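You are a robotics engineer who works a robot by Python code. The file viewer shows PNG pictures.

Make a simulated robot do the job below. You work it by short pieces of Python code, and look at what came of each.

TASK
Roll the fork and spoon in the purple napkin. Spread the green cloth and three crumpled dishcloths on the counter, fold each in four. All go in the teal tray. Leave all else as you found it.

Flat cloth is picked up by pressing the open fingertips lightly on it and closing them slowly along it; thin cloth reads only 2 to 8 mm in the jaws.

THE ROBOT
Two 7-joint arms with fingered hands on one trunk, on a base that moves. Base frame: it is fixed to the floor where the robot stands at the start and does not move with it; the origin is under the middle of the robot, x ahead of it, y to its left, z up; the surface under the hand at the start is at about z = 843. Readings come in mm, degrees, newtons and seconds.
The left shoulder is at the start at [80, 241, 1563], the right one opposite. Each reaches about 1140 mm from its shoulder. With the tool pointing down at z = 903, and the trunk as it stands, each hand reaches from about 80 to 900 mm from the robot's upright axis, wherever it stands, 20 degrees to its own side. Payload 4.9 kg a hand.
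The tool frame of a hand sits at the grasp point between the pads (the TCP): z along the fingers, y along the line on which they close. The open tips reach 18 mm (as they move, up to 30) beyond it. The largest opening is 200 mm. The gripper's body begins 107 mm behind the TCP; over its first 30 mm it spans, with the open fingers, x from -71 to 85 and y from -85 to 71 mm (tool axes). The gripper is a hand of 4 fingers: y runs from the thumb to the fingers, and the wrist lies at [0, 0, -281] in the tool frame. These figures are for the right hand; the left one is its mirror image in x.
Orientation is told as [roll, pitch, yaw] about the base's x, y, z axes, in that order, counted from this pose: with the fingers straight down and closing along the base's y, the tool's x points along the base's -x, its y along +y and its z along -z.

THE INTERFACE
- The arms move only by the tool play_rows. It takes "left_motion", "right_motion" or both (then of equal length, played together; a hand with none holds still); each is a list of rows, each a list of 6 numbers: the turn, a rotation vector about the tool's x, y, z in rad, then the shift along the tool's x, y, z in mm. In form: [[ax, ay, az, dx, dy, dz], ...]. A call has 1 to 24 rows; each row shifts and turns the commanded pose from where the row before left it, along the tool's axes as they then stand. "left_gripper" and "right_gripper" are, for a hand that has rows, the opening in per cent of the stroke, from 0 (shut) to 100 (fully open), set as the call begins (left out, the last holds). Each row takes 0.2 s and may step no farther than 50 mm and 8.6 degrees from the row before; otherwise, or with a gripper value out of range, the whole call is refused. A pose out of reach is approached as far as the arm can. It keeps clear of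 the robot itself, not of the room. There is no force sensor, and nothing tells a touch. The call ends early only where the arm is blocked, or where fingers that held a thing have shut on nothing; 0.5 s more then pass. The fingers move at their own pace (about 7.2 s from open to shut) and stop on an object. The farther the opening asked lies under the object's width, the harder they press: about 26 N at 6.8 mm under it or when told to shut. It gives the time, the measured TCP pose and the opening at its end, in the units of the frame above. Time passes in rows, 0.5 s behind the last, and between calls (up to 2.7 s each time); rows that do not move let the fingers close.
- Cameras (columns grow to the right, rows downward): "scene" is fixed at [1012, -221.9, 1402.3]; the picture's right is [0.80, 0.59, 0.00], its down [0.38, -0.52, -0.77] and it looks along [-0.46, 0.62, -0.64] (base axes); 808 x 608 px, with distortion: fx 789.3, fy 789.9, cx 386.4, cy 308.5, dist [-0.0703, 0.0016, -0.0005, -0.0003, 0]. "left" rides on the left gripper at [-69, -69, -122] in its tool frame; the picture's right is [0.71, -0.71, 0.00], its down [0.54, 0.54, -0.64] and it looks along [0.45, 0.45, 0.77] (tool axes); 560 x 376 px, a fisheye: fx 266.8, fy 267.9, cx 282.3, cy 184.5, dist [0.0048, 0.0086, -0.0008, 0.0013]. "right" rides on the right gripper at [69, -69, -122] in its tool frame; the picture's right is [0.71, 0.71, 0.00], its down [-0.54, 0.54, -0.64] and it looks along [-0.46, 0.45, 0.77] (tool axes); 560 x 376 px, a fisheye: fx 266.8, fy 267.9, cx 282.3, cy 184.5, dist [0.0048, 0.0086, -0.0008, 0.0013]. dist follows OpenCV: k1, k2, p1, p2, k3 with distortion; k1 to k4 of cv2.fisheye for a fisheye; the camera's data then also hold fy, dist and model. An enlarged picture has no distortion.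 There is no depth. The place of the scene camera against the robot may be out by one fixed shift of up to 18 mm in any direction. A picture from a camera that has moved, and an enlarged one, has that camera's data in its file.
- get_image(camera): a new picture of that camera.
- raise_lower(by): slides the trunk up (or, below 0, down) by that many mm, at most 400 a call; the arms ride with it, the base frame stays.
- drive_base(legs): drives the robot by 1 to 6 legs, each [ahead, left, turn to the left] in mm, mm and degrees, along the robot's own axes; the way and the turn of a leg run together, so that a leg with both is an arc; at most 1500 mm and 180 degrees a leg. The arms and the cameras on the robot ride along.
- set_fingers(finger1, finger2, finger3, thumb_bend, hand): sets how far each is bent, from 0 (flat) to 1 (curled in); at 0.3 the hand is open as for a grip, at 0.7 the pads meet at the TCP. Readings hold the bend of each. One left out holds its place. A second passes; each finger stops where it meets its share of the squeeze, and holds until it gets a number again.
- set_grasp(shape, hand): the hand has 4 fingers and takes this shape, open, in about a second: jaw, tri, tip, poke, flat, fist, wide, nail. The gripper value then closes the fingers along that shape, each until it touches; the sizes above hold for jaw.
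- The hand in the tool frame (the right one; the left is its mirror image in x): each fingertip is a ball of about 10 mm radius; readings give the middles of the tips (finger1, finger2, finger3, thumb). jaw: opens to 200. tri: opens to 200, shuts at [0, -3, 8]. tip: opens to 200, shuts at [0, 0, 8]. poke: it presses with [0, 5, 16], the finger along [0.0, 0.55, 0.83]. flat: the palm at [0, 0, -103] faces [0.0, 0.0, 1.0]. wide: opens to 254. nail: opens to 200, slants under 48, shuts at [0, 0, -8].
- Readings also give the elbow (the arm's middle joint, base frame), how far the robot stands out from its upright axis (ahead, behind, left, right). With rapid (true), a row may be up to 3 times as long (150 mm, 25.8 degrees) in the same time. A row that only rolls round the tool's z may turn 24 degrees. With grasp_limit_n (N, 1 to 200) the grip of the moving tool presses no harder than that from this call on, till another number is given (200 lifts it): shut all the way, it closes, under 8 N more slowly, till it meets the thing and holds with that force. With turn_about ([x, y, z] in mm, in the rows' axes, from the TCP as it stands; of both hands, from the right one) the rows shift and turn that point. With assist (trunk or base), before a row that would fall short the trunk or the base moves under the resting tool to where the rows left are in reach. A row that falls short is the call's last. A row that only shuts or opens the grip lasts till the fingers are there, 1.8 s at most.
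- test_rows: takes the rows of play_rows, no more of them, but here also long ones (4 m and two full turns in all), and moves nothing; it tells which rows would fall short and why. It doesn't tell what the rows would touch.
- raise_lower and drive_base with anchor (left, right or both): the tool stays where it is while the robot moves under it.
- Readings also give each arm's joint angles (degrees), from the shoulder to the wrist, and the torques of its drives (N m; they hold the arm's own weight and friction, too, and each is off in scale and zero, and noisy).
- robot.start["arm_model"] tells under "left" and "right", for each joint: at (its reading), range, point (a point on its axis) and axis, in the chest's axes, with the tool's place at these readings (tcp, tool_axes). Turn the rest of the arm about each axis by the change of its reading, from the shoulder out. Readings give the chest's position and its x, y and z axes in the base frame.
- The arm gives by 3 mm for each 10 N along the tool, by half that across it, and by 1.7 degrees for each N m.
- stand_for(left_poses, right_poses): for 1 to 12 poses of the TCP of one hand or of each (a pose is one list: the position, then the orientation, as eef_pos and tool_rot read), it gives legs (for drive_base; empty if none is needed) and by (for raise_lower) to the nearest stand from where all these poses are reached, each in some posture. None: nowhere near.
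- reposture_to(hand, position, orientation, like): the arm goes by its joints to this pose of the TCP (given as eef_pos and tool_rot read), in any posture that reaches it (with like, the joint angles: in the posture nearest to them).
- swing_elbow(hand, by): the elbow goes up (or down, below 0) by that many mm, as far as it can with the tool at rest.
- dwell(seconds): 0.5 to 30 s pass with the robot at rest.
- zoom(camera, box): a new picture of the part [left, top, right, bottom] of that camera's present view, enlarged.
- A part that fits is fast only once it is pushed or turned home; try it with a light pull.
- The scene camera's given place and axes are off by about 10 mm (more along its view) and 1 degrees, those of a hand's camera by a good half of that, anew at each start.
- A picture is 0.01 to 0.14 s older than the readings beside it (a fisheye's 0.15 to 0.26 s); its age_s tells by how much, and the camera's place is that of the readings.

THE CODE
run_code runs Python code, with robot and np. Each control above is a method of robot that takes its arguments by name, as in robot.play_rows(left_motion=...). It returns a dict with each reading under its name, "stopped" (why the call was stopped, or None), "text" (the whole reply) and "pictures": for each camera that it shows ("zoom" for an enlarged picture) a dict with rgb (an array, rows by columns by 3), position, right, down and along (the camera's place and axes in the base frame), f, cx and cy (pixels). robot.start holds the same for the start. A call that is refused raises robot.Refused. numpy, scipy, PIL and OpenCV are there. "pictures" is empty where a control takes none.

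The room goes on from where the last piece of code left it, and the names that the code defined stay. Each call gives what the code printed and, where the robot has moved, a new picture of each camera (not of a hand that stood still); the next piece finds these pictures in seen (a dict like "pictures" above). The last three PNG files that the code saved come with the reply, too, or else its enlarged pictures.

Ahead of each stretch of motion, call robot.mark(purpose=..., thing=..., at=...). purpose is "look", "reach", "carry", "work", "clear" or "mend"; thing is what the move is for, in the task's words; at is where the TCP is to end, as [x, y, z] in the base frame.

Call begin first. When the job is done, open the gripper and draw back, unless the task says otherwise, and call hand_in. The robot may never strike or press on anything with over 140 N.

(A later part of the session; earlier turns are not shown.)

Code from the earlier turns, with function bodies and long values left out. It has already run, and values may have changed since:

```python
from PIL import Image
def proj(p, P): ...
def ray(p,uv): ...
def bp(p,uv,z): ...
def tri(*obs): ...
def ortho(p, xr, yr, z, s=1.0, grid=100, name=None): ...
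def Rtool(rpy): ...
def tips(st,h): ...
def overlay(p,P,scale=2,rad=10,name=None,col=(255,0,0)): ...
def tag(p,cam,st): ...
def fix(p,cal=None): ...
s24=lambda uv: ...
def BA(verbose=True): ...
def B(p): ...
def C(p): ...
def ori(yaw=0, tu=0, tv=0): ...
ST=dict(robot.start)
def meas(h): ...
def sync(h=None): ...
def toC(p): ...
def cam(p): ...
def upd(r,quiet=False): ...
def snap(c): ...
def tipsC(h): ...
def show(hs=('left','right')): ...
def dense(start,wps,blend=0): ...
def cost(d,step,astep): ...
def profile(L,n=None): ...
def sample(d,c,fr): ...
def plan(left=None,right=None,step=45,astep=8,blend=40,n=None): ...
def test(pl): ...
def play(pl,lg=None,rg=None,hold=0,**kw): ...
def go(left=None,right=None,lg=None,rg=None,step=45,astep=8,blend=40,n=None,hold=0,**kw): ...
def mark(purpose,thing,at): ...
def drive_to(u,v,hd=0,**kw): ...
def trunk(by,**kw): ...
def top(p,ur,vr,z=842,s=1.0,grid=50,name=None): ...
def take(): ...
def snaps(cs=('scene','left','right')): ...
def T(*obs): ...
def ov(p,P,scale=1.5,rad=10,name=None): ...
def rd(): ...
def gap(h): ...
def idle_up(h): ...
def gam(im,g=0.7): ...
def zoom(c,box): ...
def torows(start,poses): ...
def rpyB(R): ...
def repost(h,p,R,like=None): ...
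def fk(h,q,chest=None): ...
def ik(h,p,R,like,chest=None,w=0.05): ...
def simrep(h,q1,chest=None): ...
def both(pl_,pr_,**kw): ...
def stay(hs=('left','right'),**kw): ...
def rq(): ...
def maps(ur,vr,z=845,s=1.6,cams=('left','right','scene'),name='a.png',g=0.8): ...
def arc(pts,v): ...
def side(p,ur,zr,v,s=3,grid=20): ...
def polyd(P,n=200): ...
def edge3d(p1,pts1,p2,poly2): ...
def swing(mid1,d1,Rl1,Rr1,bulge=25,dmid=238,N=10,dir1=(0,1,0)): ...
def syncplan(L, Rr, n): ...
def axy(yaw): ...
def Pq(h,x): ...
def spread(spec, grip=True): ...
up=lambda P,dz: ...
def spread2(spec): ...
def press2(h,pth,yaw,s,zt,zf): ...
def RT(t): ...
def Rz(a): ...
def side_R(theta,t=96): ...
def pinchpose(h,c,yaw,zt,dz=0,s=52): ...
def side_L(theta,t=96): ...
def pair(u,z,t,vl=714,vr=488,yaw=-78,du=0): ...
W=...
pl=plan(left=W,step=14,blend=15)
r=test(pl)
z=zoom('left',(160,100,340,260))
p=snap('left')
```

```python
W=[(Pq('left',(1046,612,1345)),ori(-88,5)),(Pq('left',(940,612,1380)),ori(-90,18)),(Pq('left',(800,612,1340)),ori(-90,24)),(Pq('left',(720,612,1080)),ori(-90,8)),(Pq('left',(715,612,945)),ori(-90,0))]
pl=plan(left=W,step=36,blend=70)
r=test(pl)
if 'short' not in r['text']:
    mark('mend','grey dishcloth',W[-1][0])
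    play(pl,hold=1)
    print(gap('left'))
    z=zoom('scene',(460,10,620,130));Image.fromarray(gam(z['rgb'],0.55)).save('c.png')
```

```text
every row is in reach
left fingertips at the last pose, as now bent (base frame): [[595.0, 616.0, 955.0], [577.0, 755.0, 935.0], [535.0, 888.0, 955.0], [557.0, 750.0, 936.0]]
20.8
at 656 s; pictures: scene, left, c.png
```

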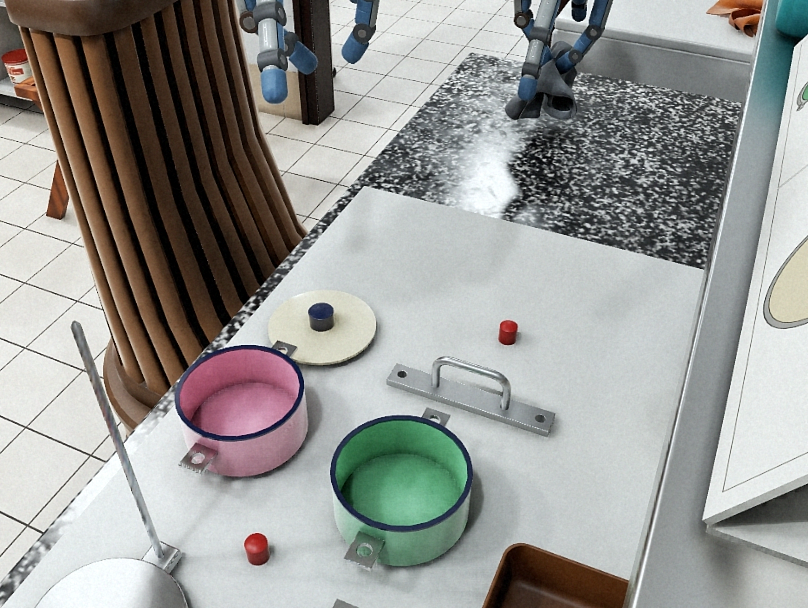

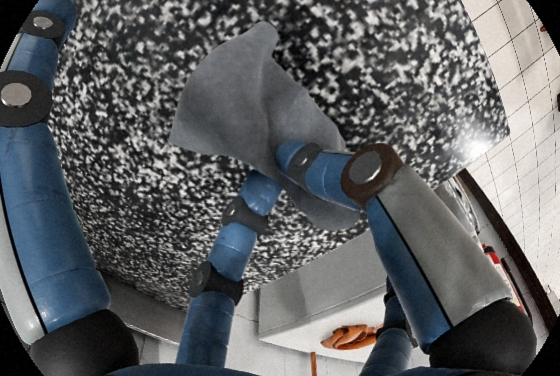

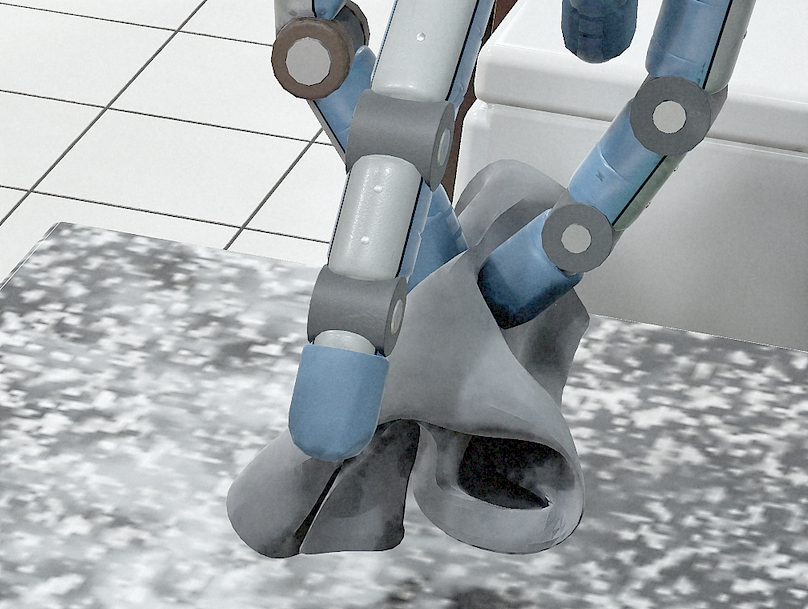

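```python
W=[(Pq('left',(718,612,912)),ori(-90,-4)),(Pq('left',(745,612,884)),ori(-90,-4)),(Pq('left',(775,612,870)),ori(-90,0))]
go(left=W,step=14,blend=15,hold=0)
z=zoom('scene',(490,50,650,170));Image.fromarray(gam(z['rgb'],0.55)).save('a.png')
go(left=[(Pq('left',(690,612,870)),ori(-90,0))],step=14,hold=1)
print(gap('left'))
z=zoom('scene',(440,40,600,160));Image.fromarray(gam(z['rgb'],0.55)).save('c.png')
```

```text
20.8
at 661 s; pictures: scene, left, a.png, c.png
```

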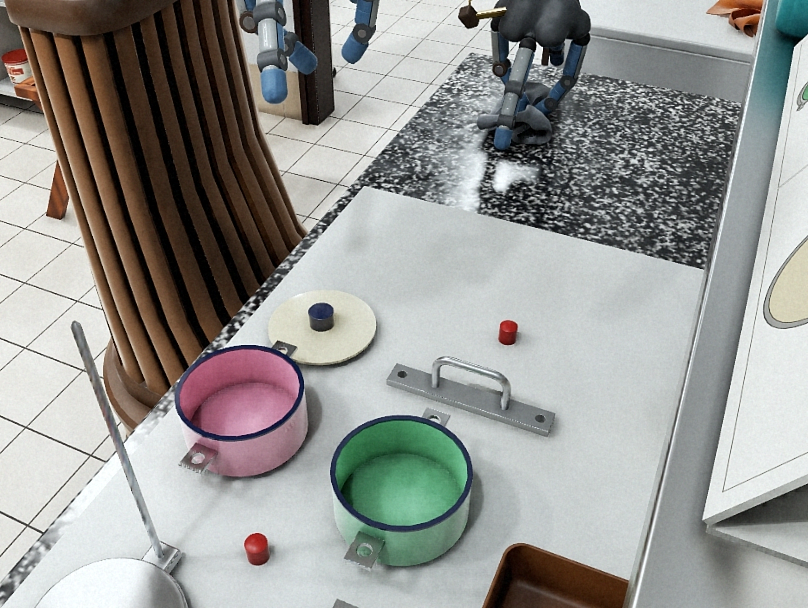

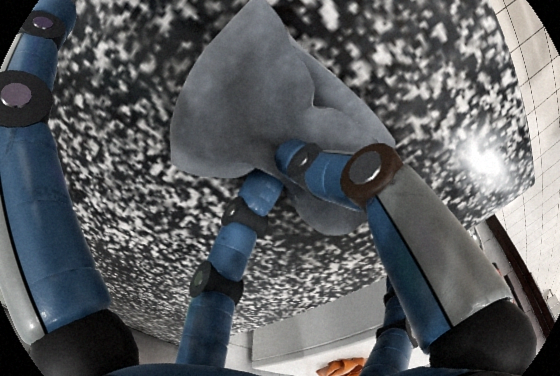

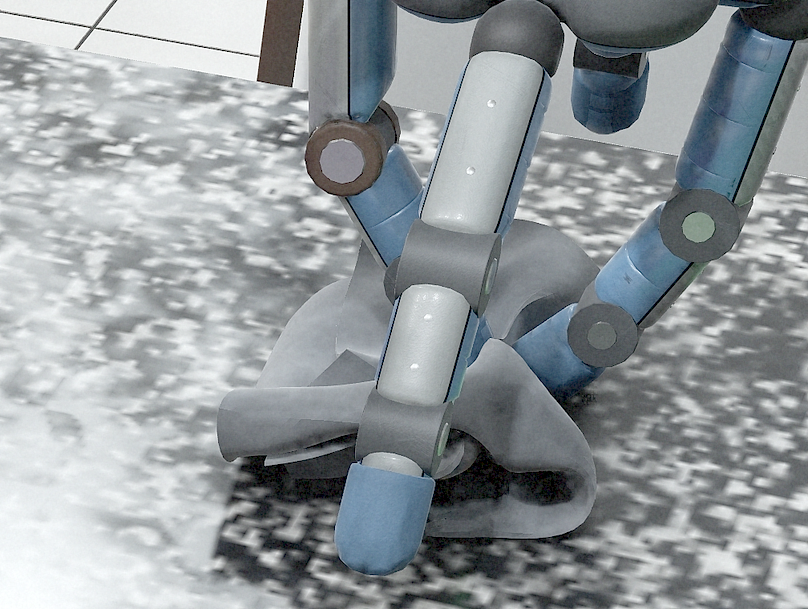

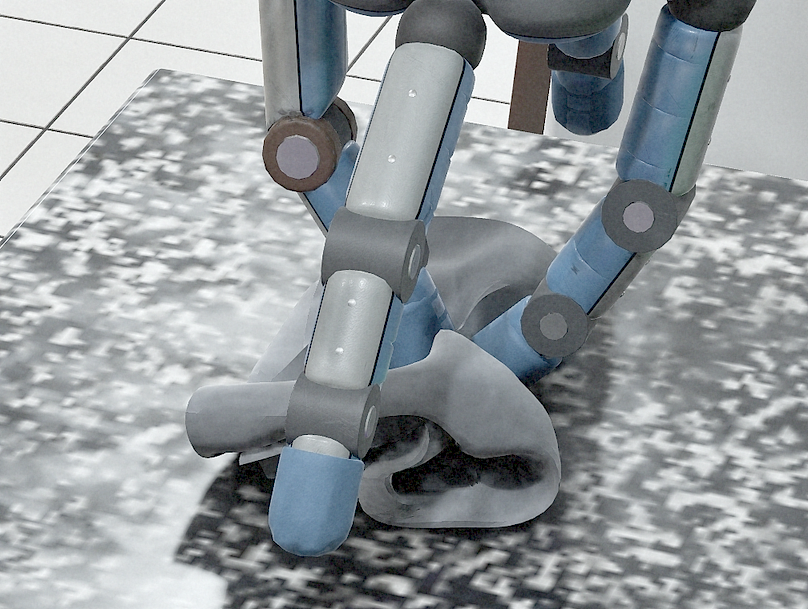

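```python
go(left=[(Pq('left',(715,612,940)),ori(-90,10)),(Pq('left',(745,612,935)),ori(-90,24))],step=22,blend=15,hold=1)
z=zoom('scene',(480,20,640,140));Image.fromarray(gam(z['rgb'],0.55)).save('a.png')
print(gap('left'));print(tipsC('left').round())
```

```text
20.7
[[741. 473. 944.]
 [761. 613. 930.]
 [741. 751. 943.]
 [741. 612. 924.]]
at 663 s; pictures: scene, left, a.png
```

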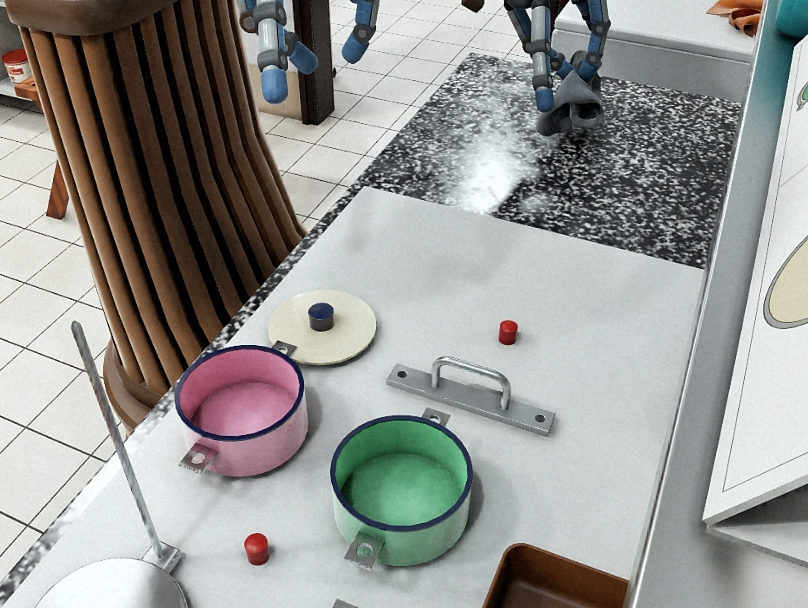

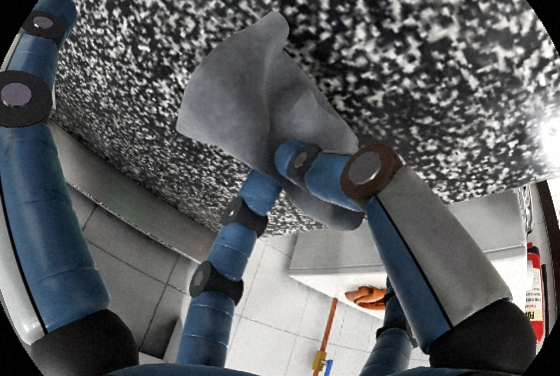

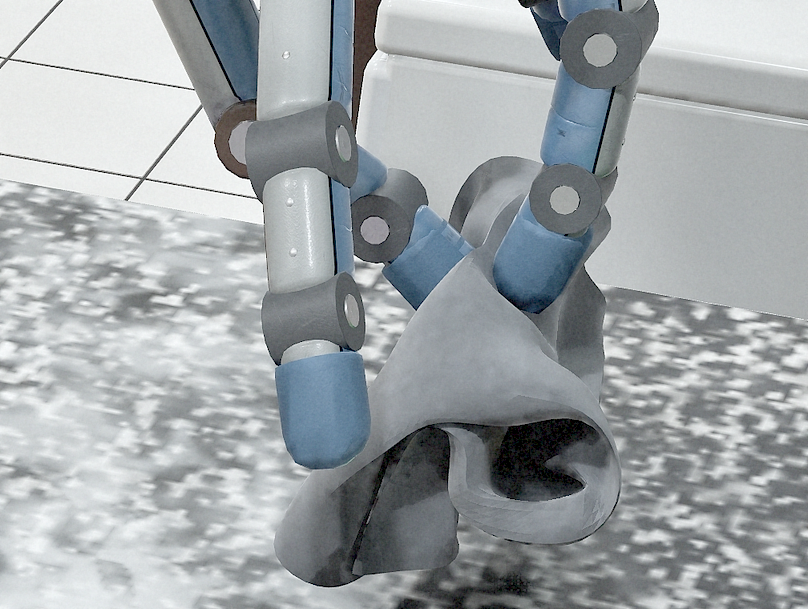

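```python
go(left=[(Pq('left',(755,612,915)),ori(-90,34)),(Pq('left',(785,612,893)),ori(-90,40))],step=12,astep=5,blend=12,hold=1)
z=zoom('scene',(500,50,660,170));Image.fromarray(gam(z['rgb'],0.55)).save('a.png')
print(gap('left'));print(tipsC('left').round())
```

```text
19.9
[[778. 473. 900.]
 [801. 613. 892.]
 [779. 751. 900.]
 [784. 613. 882.]]
at 665 s; pictures: scene, left, a.png
```

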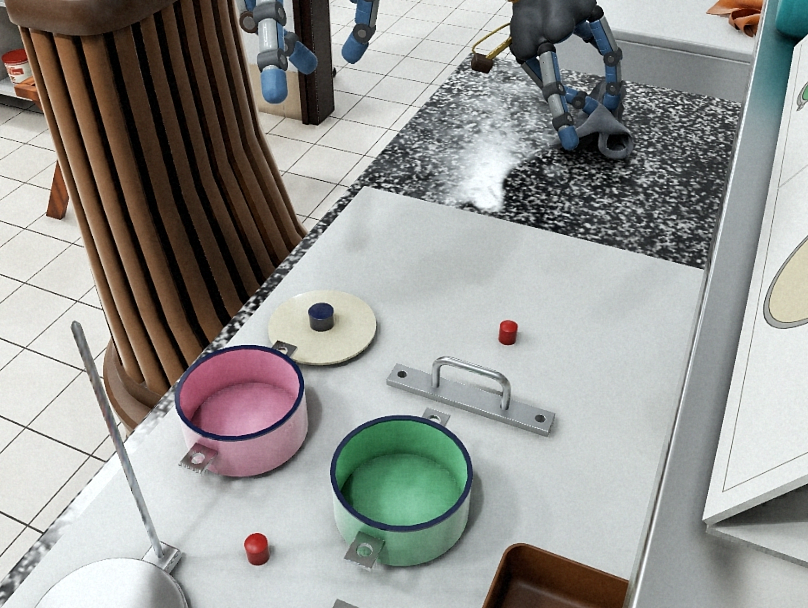

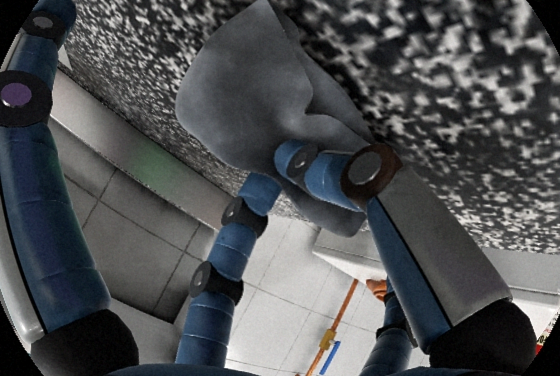

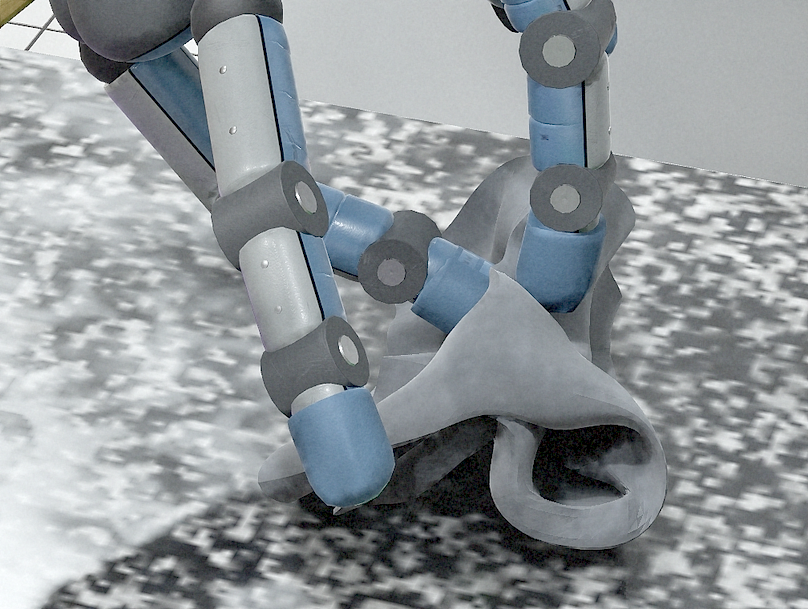

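```python
go(left=[(Pq('left',(765,612,885)),ori(-90,36)),(Pq('left',(735,612,875)),ori(-90,22)),(Pq('left',(700,612,868)),ori(-90,4))],step=12,astep=5,blend=12,hold=1)
z=zoom('scene',(450,45,610,165));Image.fromarray(gam(z['rgb'],0.55)).save('a.png')
print(gap('left'));print(tipsC('left').round())
```

```text
20.3
[[699. 473. 878.]
 [713. 613. 859.]
 [699. 750. 879.]
 [692. 613. 858.]]
at 668 s; pictures: scene, left, a.png
```

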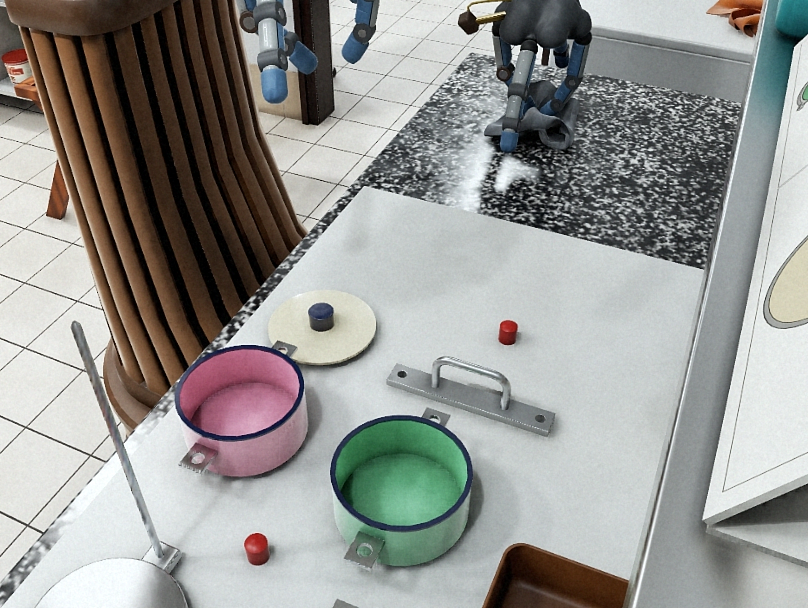

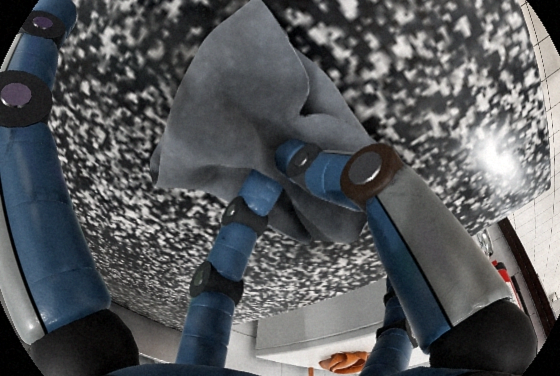

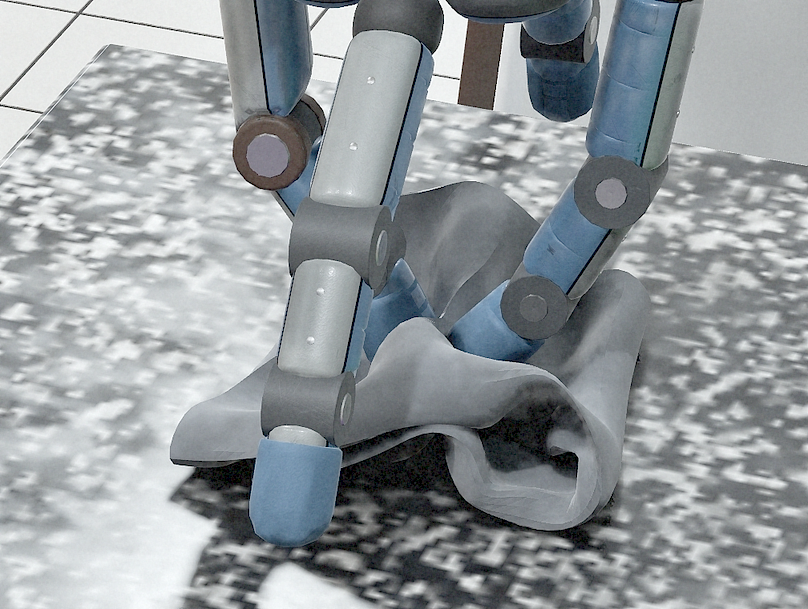

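```python
pp=pinchpose('left',(700,612),-90,853.5,s=66)
go(left=[pp],step=8)
stay(('left',),lg=25)
print(tipsC('left').round())
mark('clear','grey dishcloth',(720,612,940))
go(left=[(Pq('left',(700,612,900)),ori(-90)),(Pq('left',(735,612,945)),ori(-90))],step=25,blend=15)
P=maps((560,820),(480,740),z=855,s=2,cams=('left','scene'))
z=zoom('scene',(450,55,610,175));Image.fromarray(gam(z['rgb'],0.55)).save('c.png')
```

```text
[[700. 474. 869.]
 [730. 612. 855.]
 [701. 751. 869.]
 [667. 613. 855.]]
at 671 s; pictures: scene, left, a.png, c.png
```

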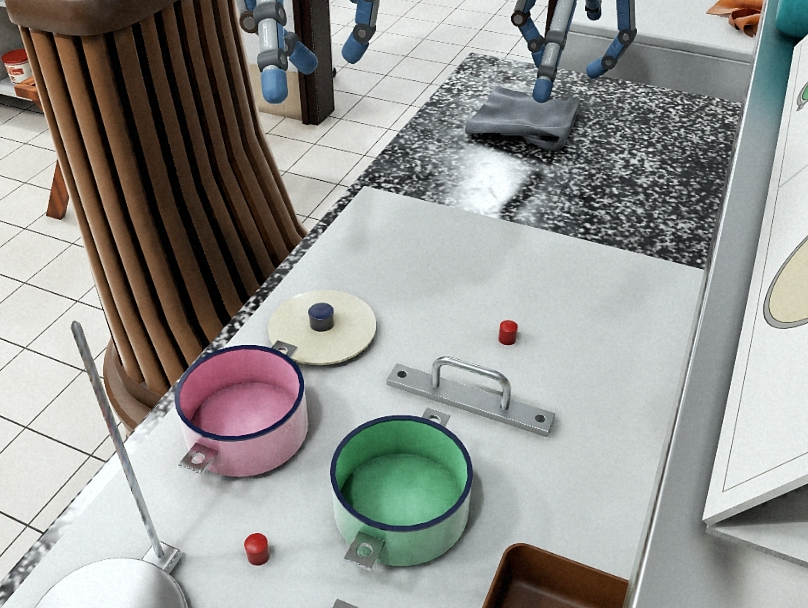

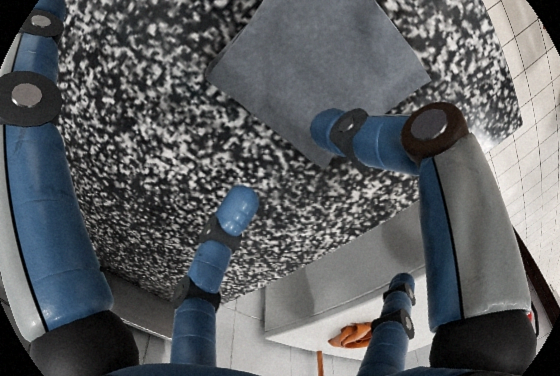

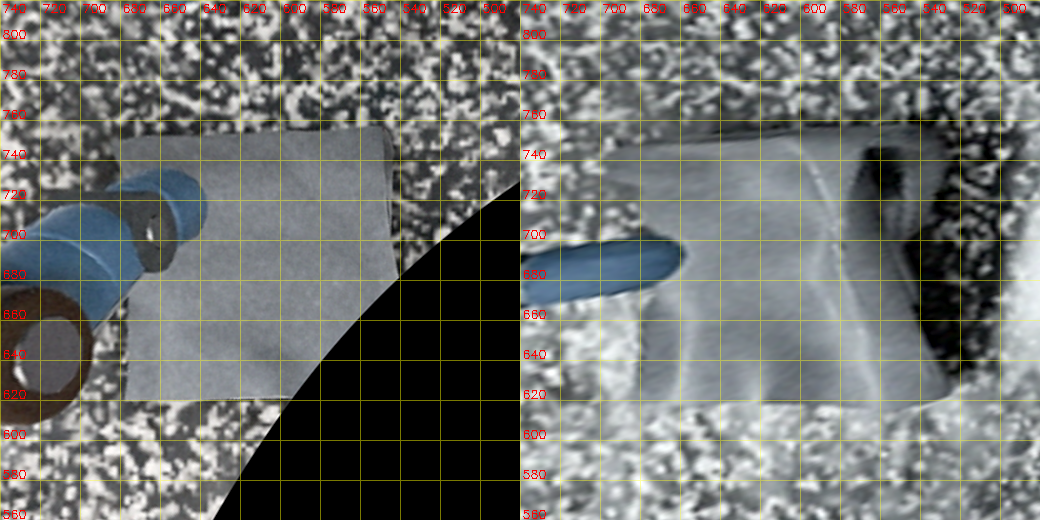

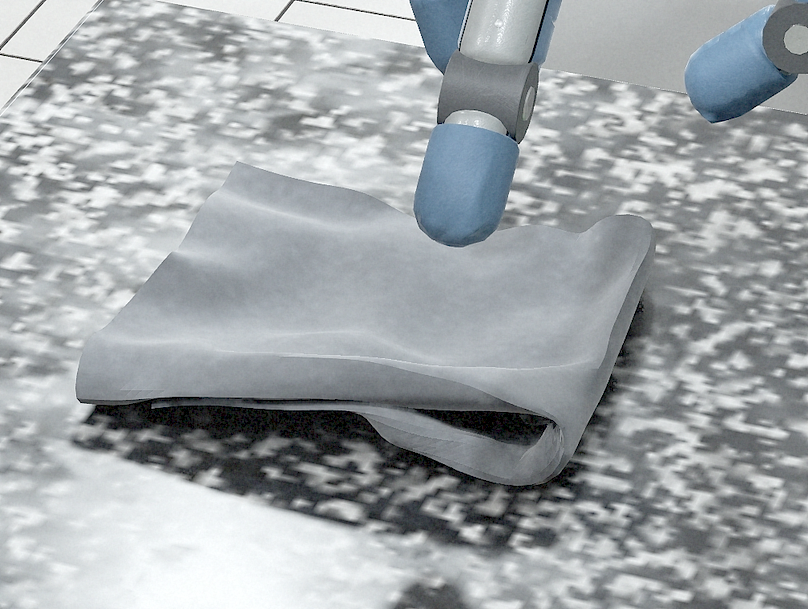

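```python
pp=pinchpose('left',(743,611),-88,853.2,dz=-5,s=52)
mark('reach','grey dishcloth',pp[0])
go(left=[up(pp,35),pp],lg=16,step=16,blend=10,hold=1)
print(tipsC('left').round(1))
z=zoom('scene',(470,60,630,180));Image.fromarray(gam(z['rgb'],0.55)).save('b.png')
stay(('left',),lg=0,grasp_limit_n=13)
print(gap('left'));print(tipsC('left').round(1))
z=zoom('scene',(470,60,630,180));Image.fromarray(gam(z['rgb'],0.55)).save('c.png')
z=zoom('left',(140,20,420,250));Image.fromarray(gam(z['rgb'],0.7)).save('a.png')
```

```text
[[749.9 464.9 874.3]
 [767.8 611.7 852.2]
 [740.3 756.2 876.2]
 [717.8 609.8 855.7]]
18.5
[[749.7 479.4 864.5]
 [752.3 612.3 850.8]
 [740.2 744.3 866. ]
 [734.2 610.8 854.2]]
at 675 s; pictures: scene, left, b.png, c.png, a.png
```

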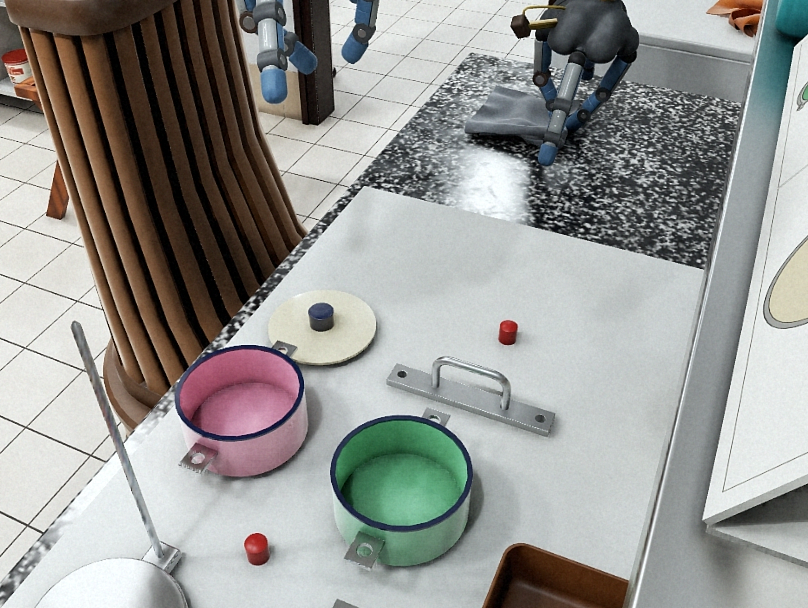

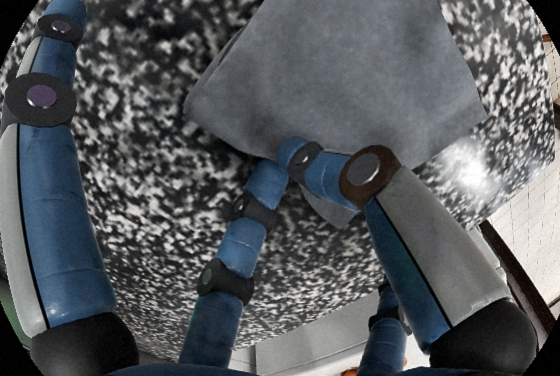

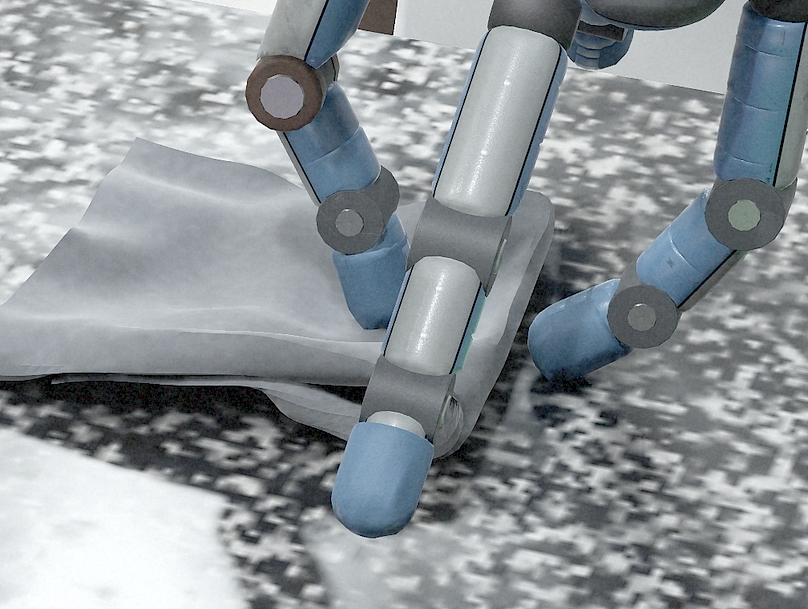

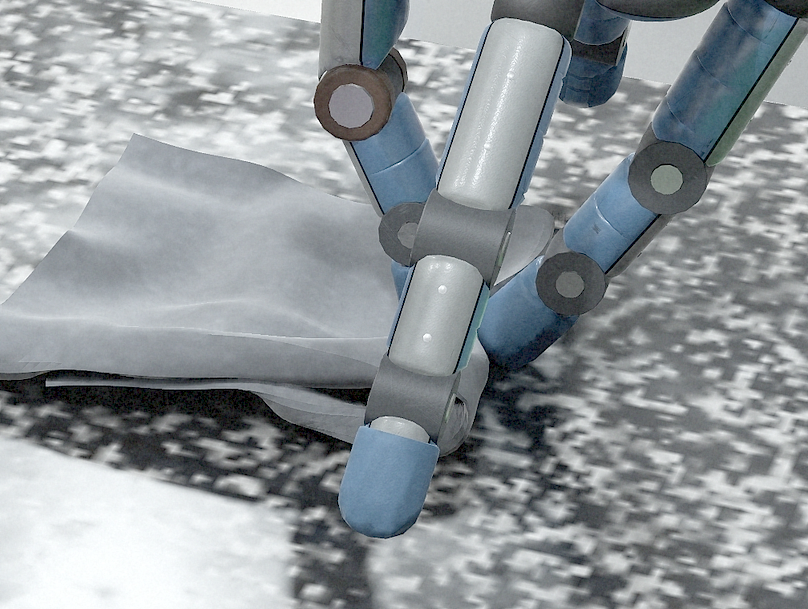

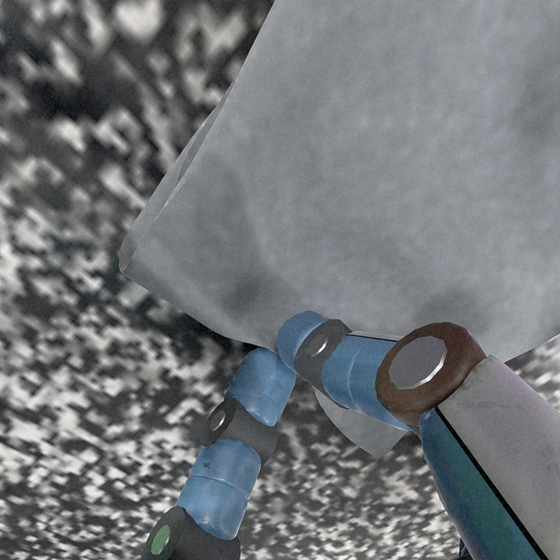

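```python
mark('carry','grey dishcloth',(1120,612,1235))
go(left=[(Pq('left',(740,611,895)),ori(-88,0))],step=12)
print(gap('left'));print(tipsC('left').round(1))
z=zoom('scene',(470,50,630,170));Image.fromarray(gam(z['rgb'],0.55)).save('c.png')
z=zoom('left',(140,20,420,250));Image.fromarray(gam(z['rgb'],0.7)).save('a.png')
```

```text
18.5
[[743.9 494.1 888.7]
 [749.2 611.8 882.6]
 [735.6 733.5 891.6]
 [730.8 610.4 884.4]]
at 676 s; pictures: scene, left, c.png, a.png
```

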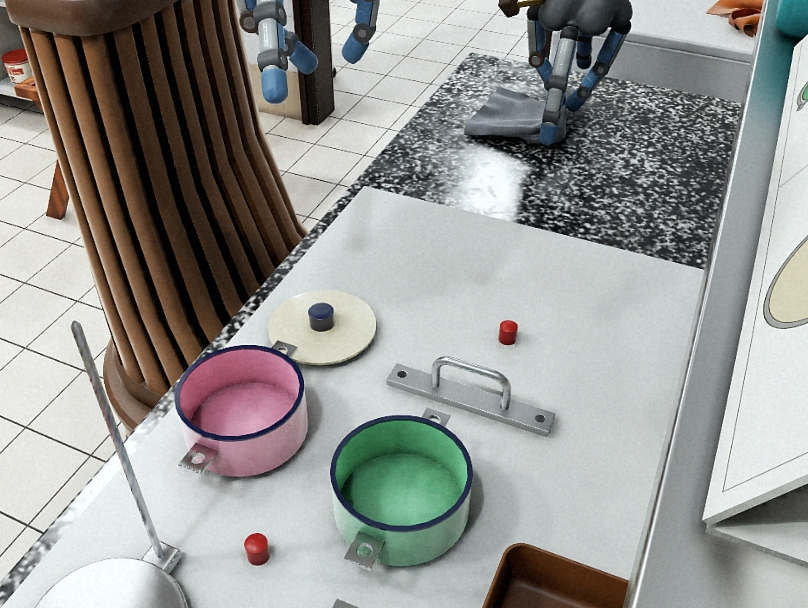

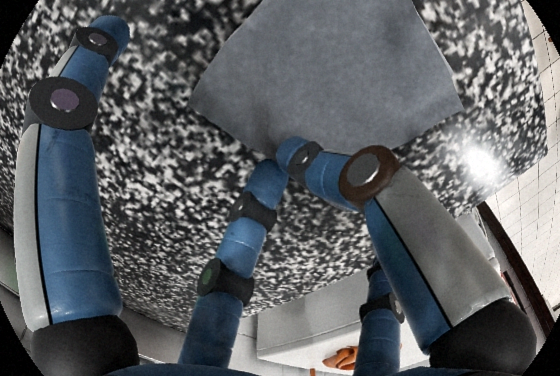

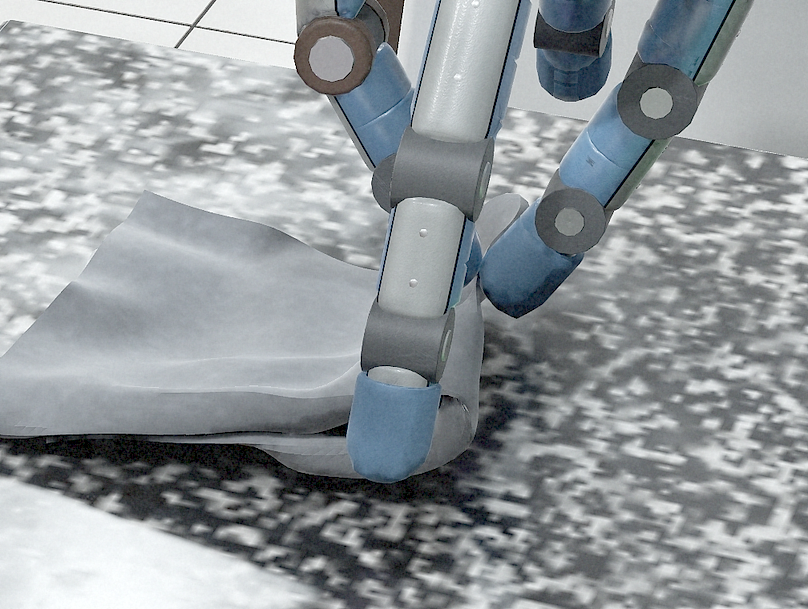

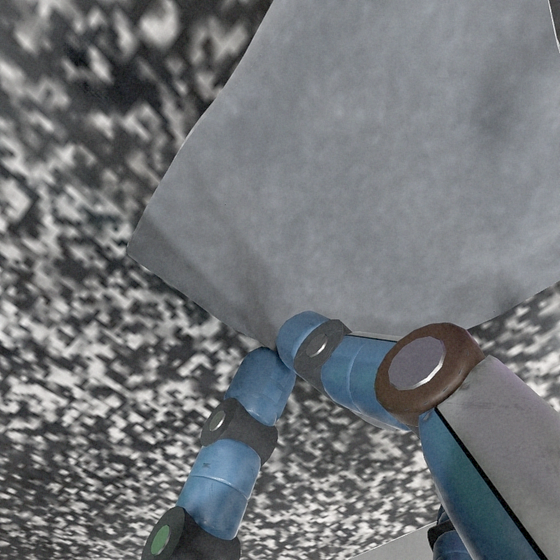

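```python
mark('mend','grey dishcloth',(738,611,861))
go(left=[(Pq('left',(744,611,869)),ori(-88,0))],step=12)
go(left=[(Pq('left',(740,611,885)),ori(-88,0))],lg=14,step=6,hold=1)
P=maps((660,820),(520,700),z=858,s=3,cams=('left','scene'))
print(tipsC('left').round(1))
z=zoom('scene',(470,55,630,175));Image.fromarray(gam(z['rgb'],0.55)).save('c.png')
```

```text
[[746.  465.5 898.8]
 [764.8 612.1 876.4]
 [735.7 754.1 895.9]
 [716.1 610.9 876.6]]
at 679 s; pictures: scene, left, a.png, c.png
```

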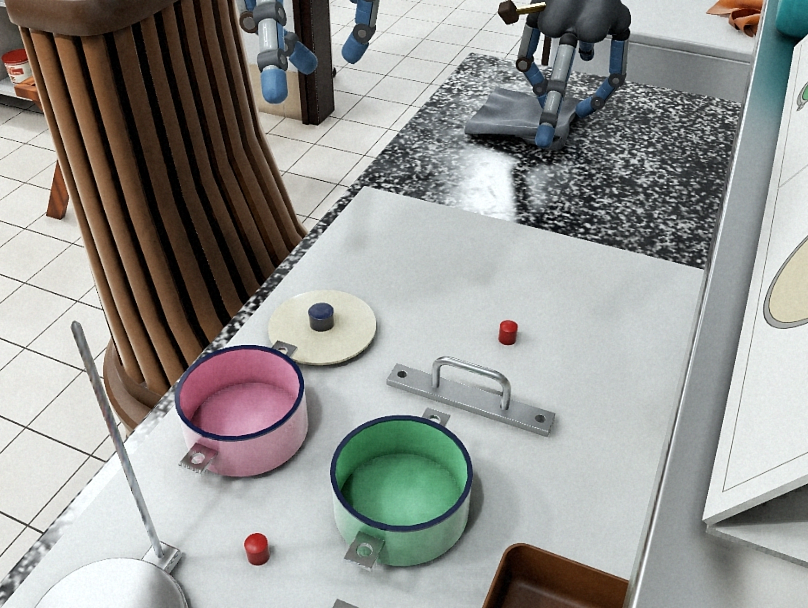

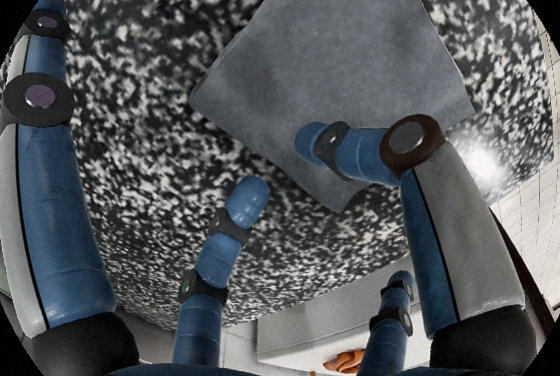

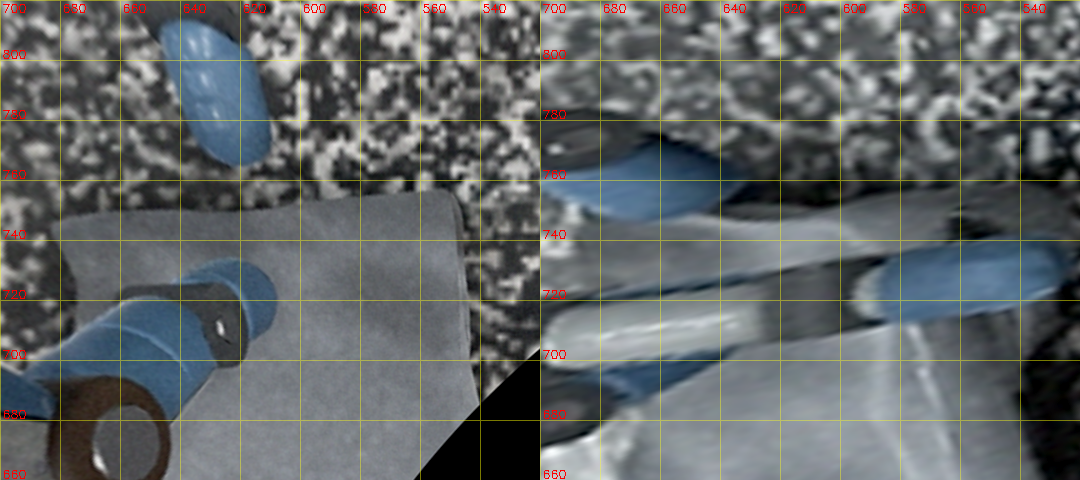

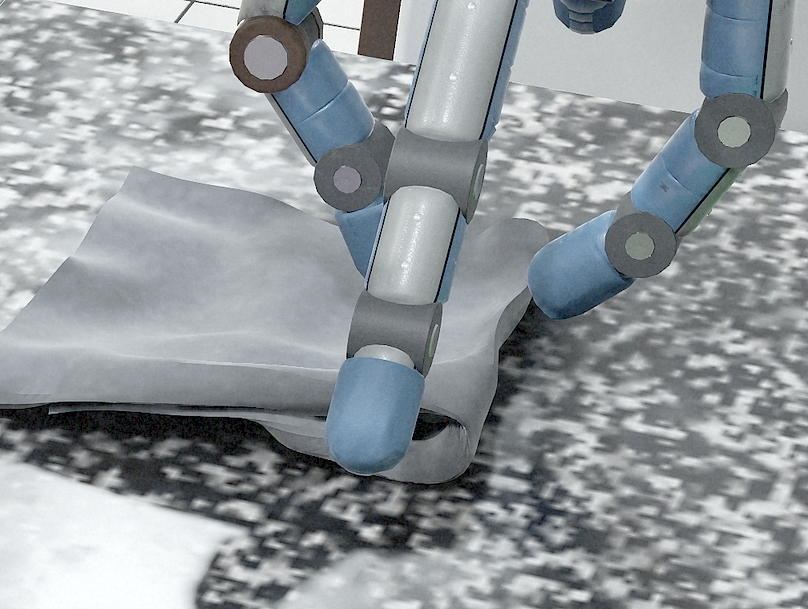

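```python
pp=pinchpose('left',(738,611),-88,851.2,dz=-1.5,s=49)
go(left=[pp],step=10,hold=1)
print(tipsC('left').round(1))
stay(('left',),lg=0,grasp_limit_n=13)
print(gap('left'));print(tipsC('left').round(1))
z=zoom('scene',(460,55,620,175));Image.fromarray(gam(z['rgb'],0.55)).save('c.png')
z=zoom('left',(140,20,420,250));Image.fromarray(gam(z['rgb'],0.7)).save('a.png')
```

```text
[[743.9 464.9 874.3]
 [762.3 611.4 851.1]
 [733.5 754.4 871.2]
 [714.6 609.6 852.7]]
20.6
[[743.2 479.  864.1]
 [747.1 610.2 851. ]
 [733.5 743.2 862.4]
 [726.6 610.  853.7]]
at 682 s; pictures: scene, left, c.png, a.png
```

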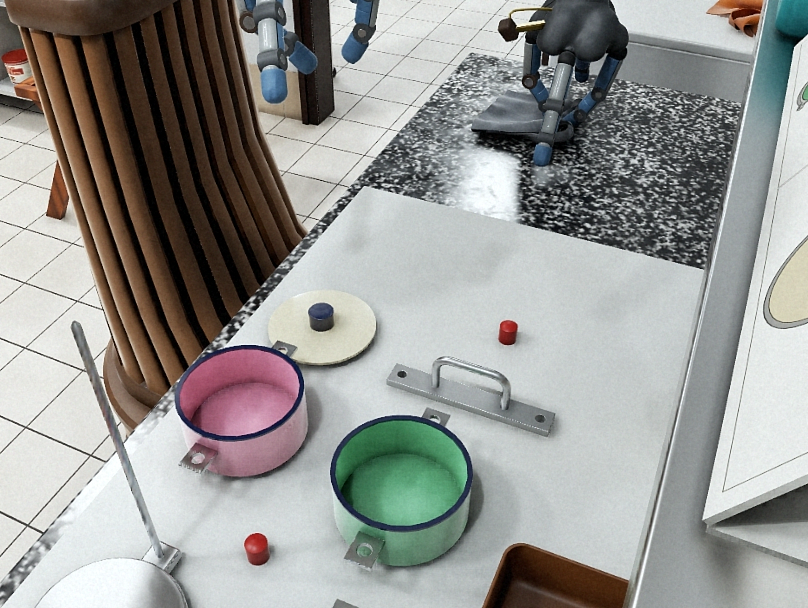

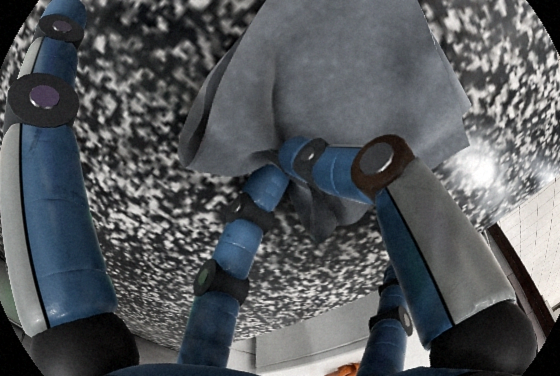

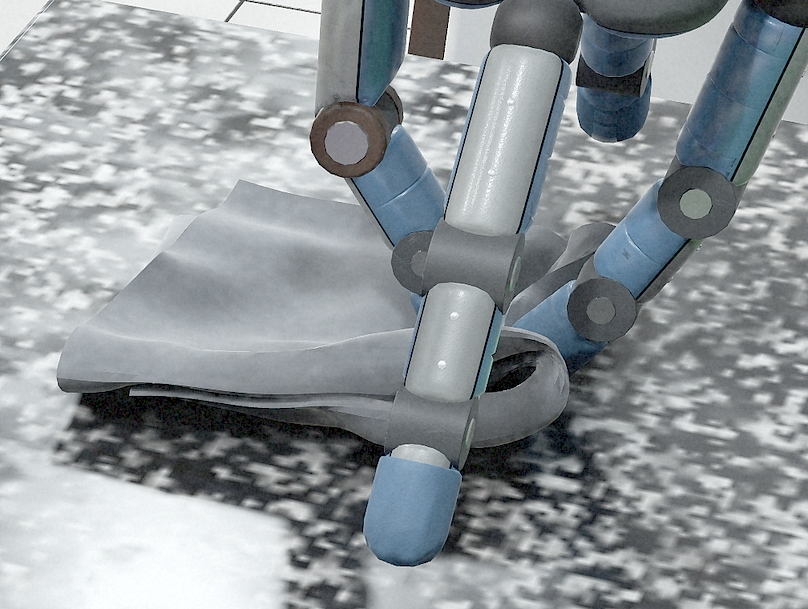

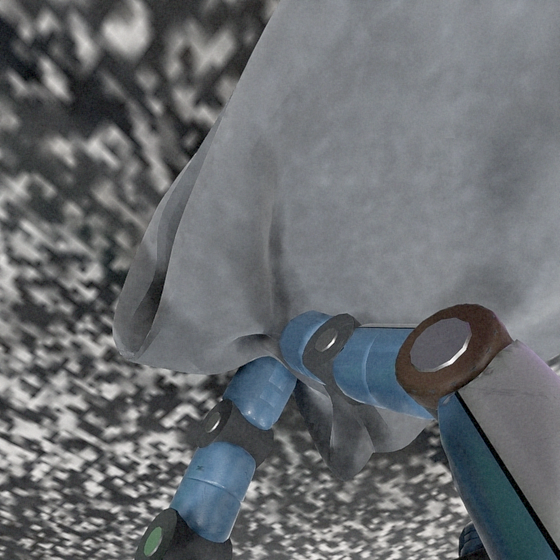

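```python
mark('carry','grey dishcloth',(1120,612,1235))
go(left=[(Pq('left',(728,611,915)),ori(-88,0)),(Pq('left',(690,611,1000)),ori(-88,3))],step=20,blend=30,hold=1)
print(gap('left'));print(tipsC('left').round(1))
z=zoom('scene',(440,0,600,120));Image.fromarray(gam(z['rgb'],0.55)).save('c.png')
z=zoom('left',(140,0,420,250));Image.fromarray(gam(z['rgb'],0.7)).save('a.png')
```

```text
20.6
[[693.2 496.  994.7]
 [698.4 610.7 991. ]
 [685.6 726.1 994.6]
 [677.8 610.6 992.2]]
at 685 s; pictures: scene, left, c.png, a.png
```

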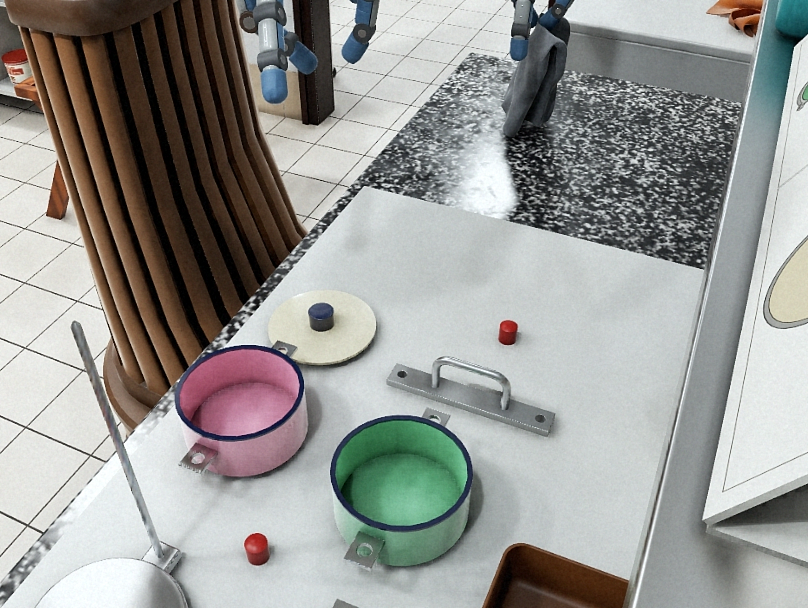

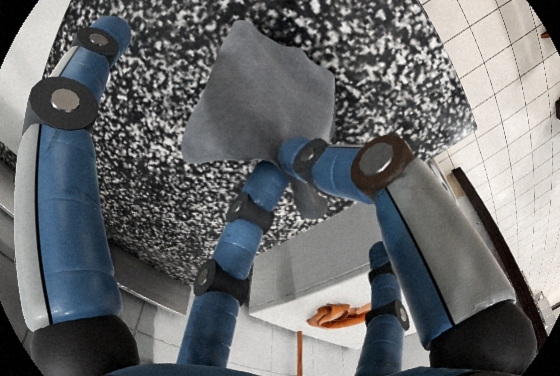

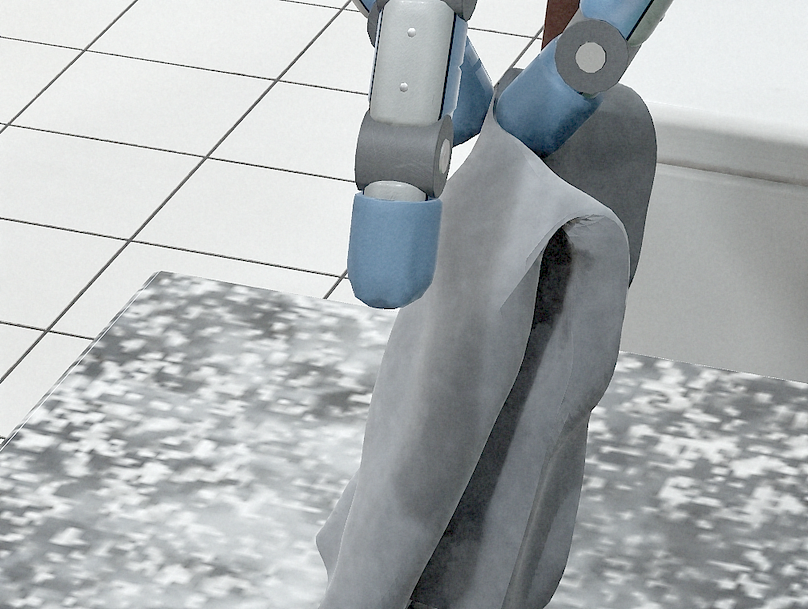

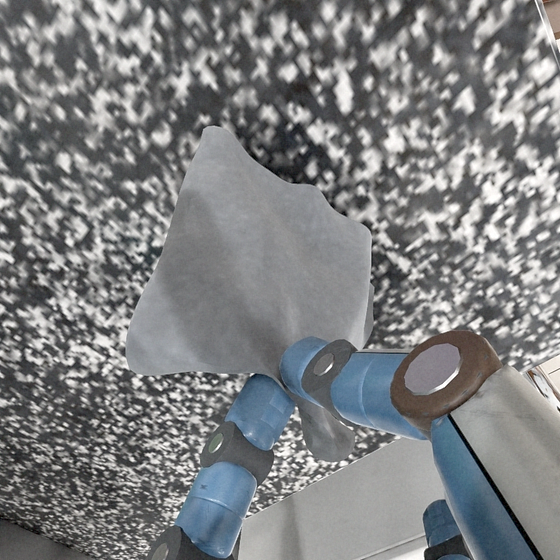

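```python
z=zoom('scene',(460,20,620,150));Image.fromarray(gam(z['rgb'],0.55)).save('c.png')
```

```text
at 687 s; pictures: c.png
```

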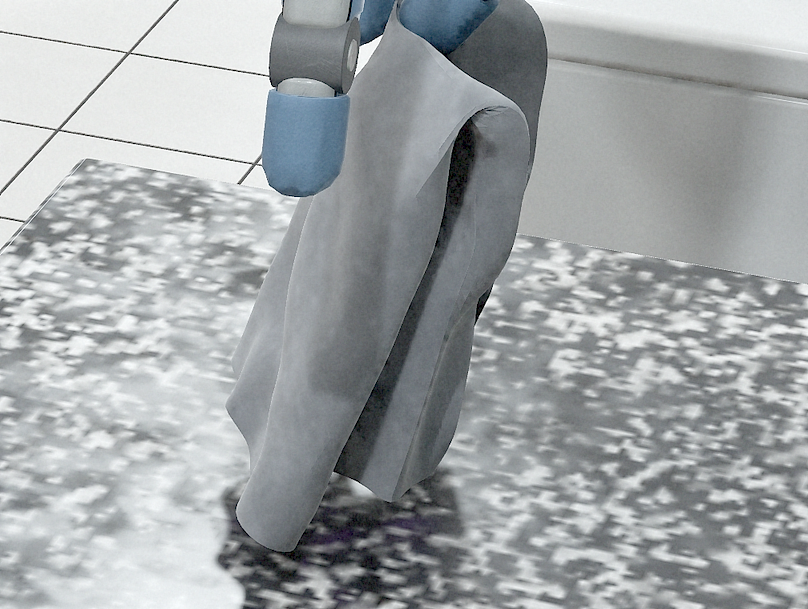

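```python
W=[(Pq('left',(720,613,1130)),ori(-88,12)),(Pq('left',(810,616,1335)),ori(-88,24)),(Pq('left',(905,616,1345)),ori(-88,19))]
W2=[(Pq('left',(975,616,1325)),ori(-88,12)),(Pq('left',(1045,616,1285)),ori(-88,6)),(Pq('left',(1082,616,1252)),ori(-88,6)),(Pq('left',(1098,616,1234)),ori(-88,8))]
r=test(plan(left=W+W2,step=42,blend=40))
if 'short' not in r['text']:
    idle_up('left');print(gap('left'))
    play(plan(left=W,step=36,blend=80),hold=1)
    show(('left',));print(gap('left'));print(tipsC('left').round(1))
    P=snaps(('left',))
    Image.fromarray(gam(top(P['left'],(900,1200),(400,820),1196,2.4,grid=20),0.8)).save('a.png')
    Image.fromarray(gam(P['left']['rgb'],0.8)).resize((1120,752)).save('b.png')
```

```text
every row is in reach
left fingertips at the last pose, as now bent (base frame): [[968.0, 727.0, 1228.0], [948.0, 841.0, 1225.0], [911.0, 950.0, 1227.0], [928.0, 836.0, 1224.0]]
20.6
left tcp [ 905.1  615.4 1345.1] err [-1.9 -1.3 -0.3] 0.3 w 126.8 fingers q [-67.9, 76.7, 89.1, 108.6, -65.3, -80.3, -38.6] elbow [ 467.  385. 1585.]
t 691.8 base [186. 534.] -0.5 chest z 1686.8
19.2
[[ 905.9  475.3 1355. ]
 [ 916.5  615.2 1338.5]
 [ 897.7  755.2 1353.9]
 [ 897.8  614.7 1334.1]]
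at 692 s; pictures: scene, left, a.png, b.png
```

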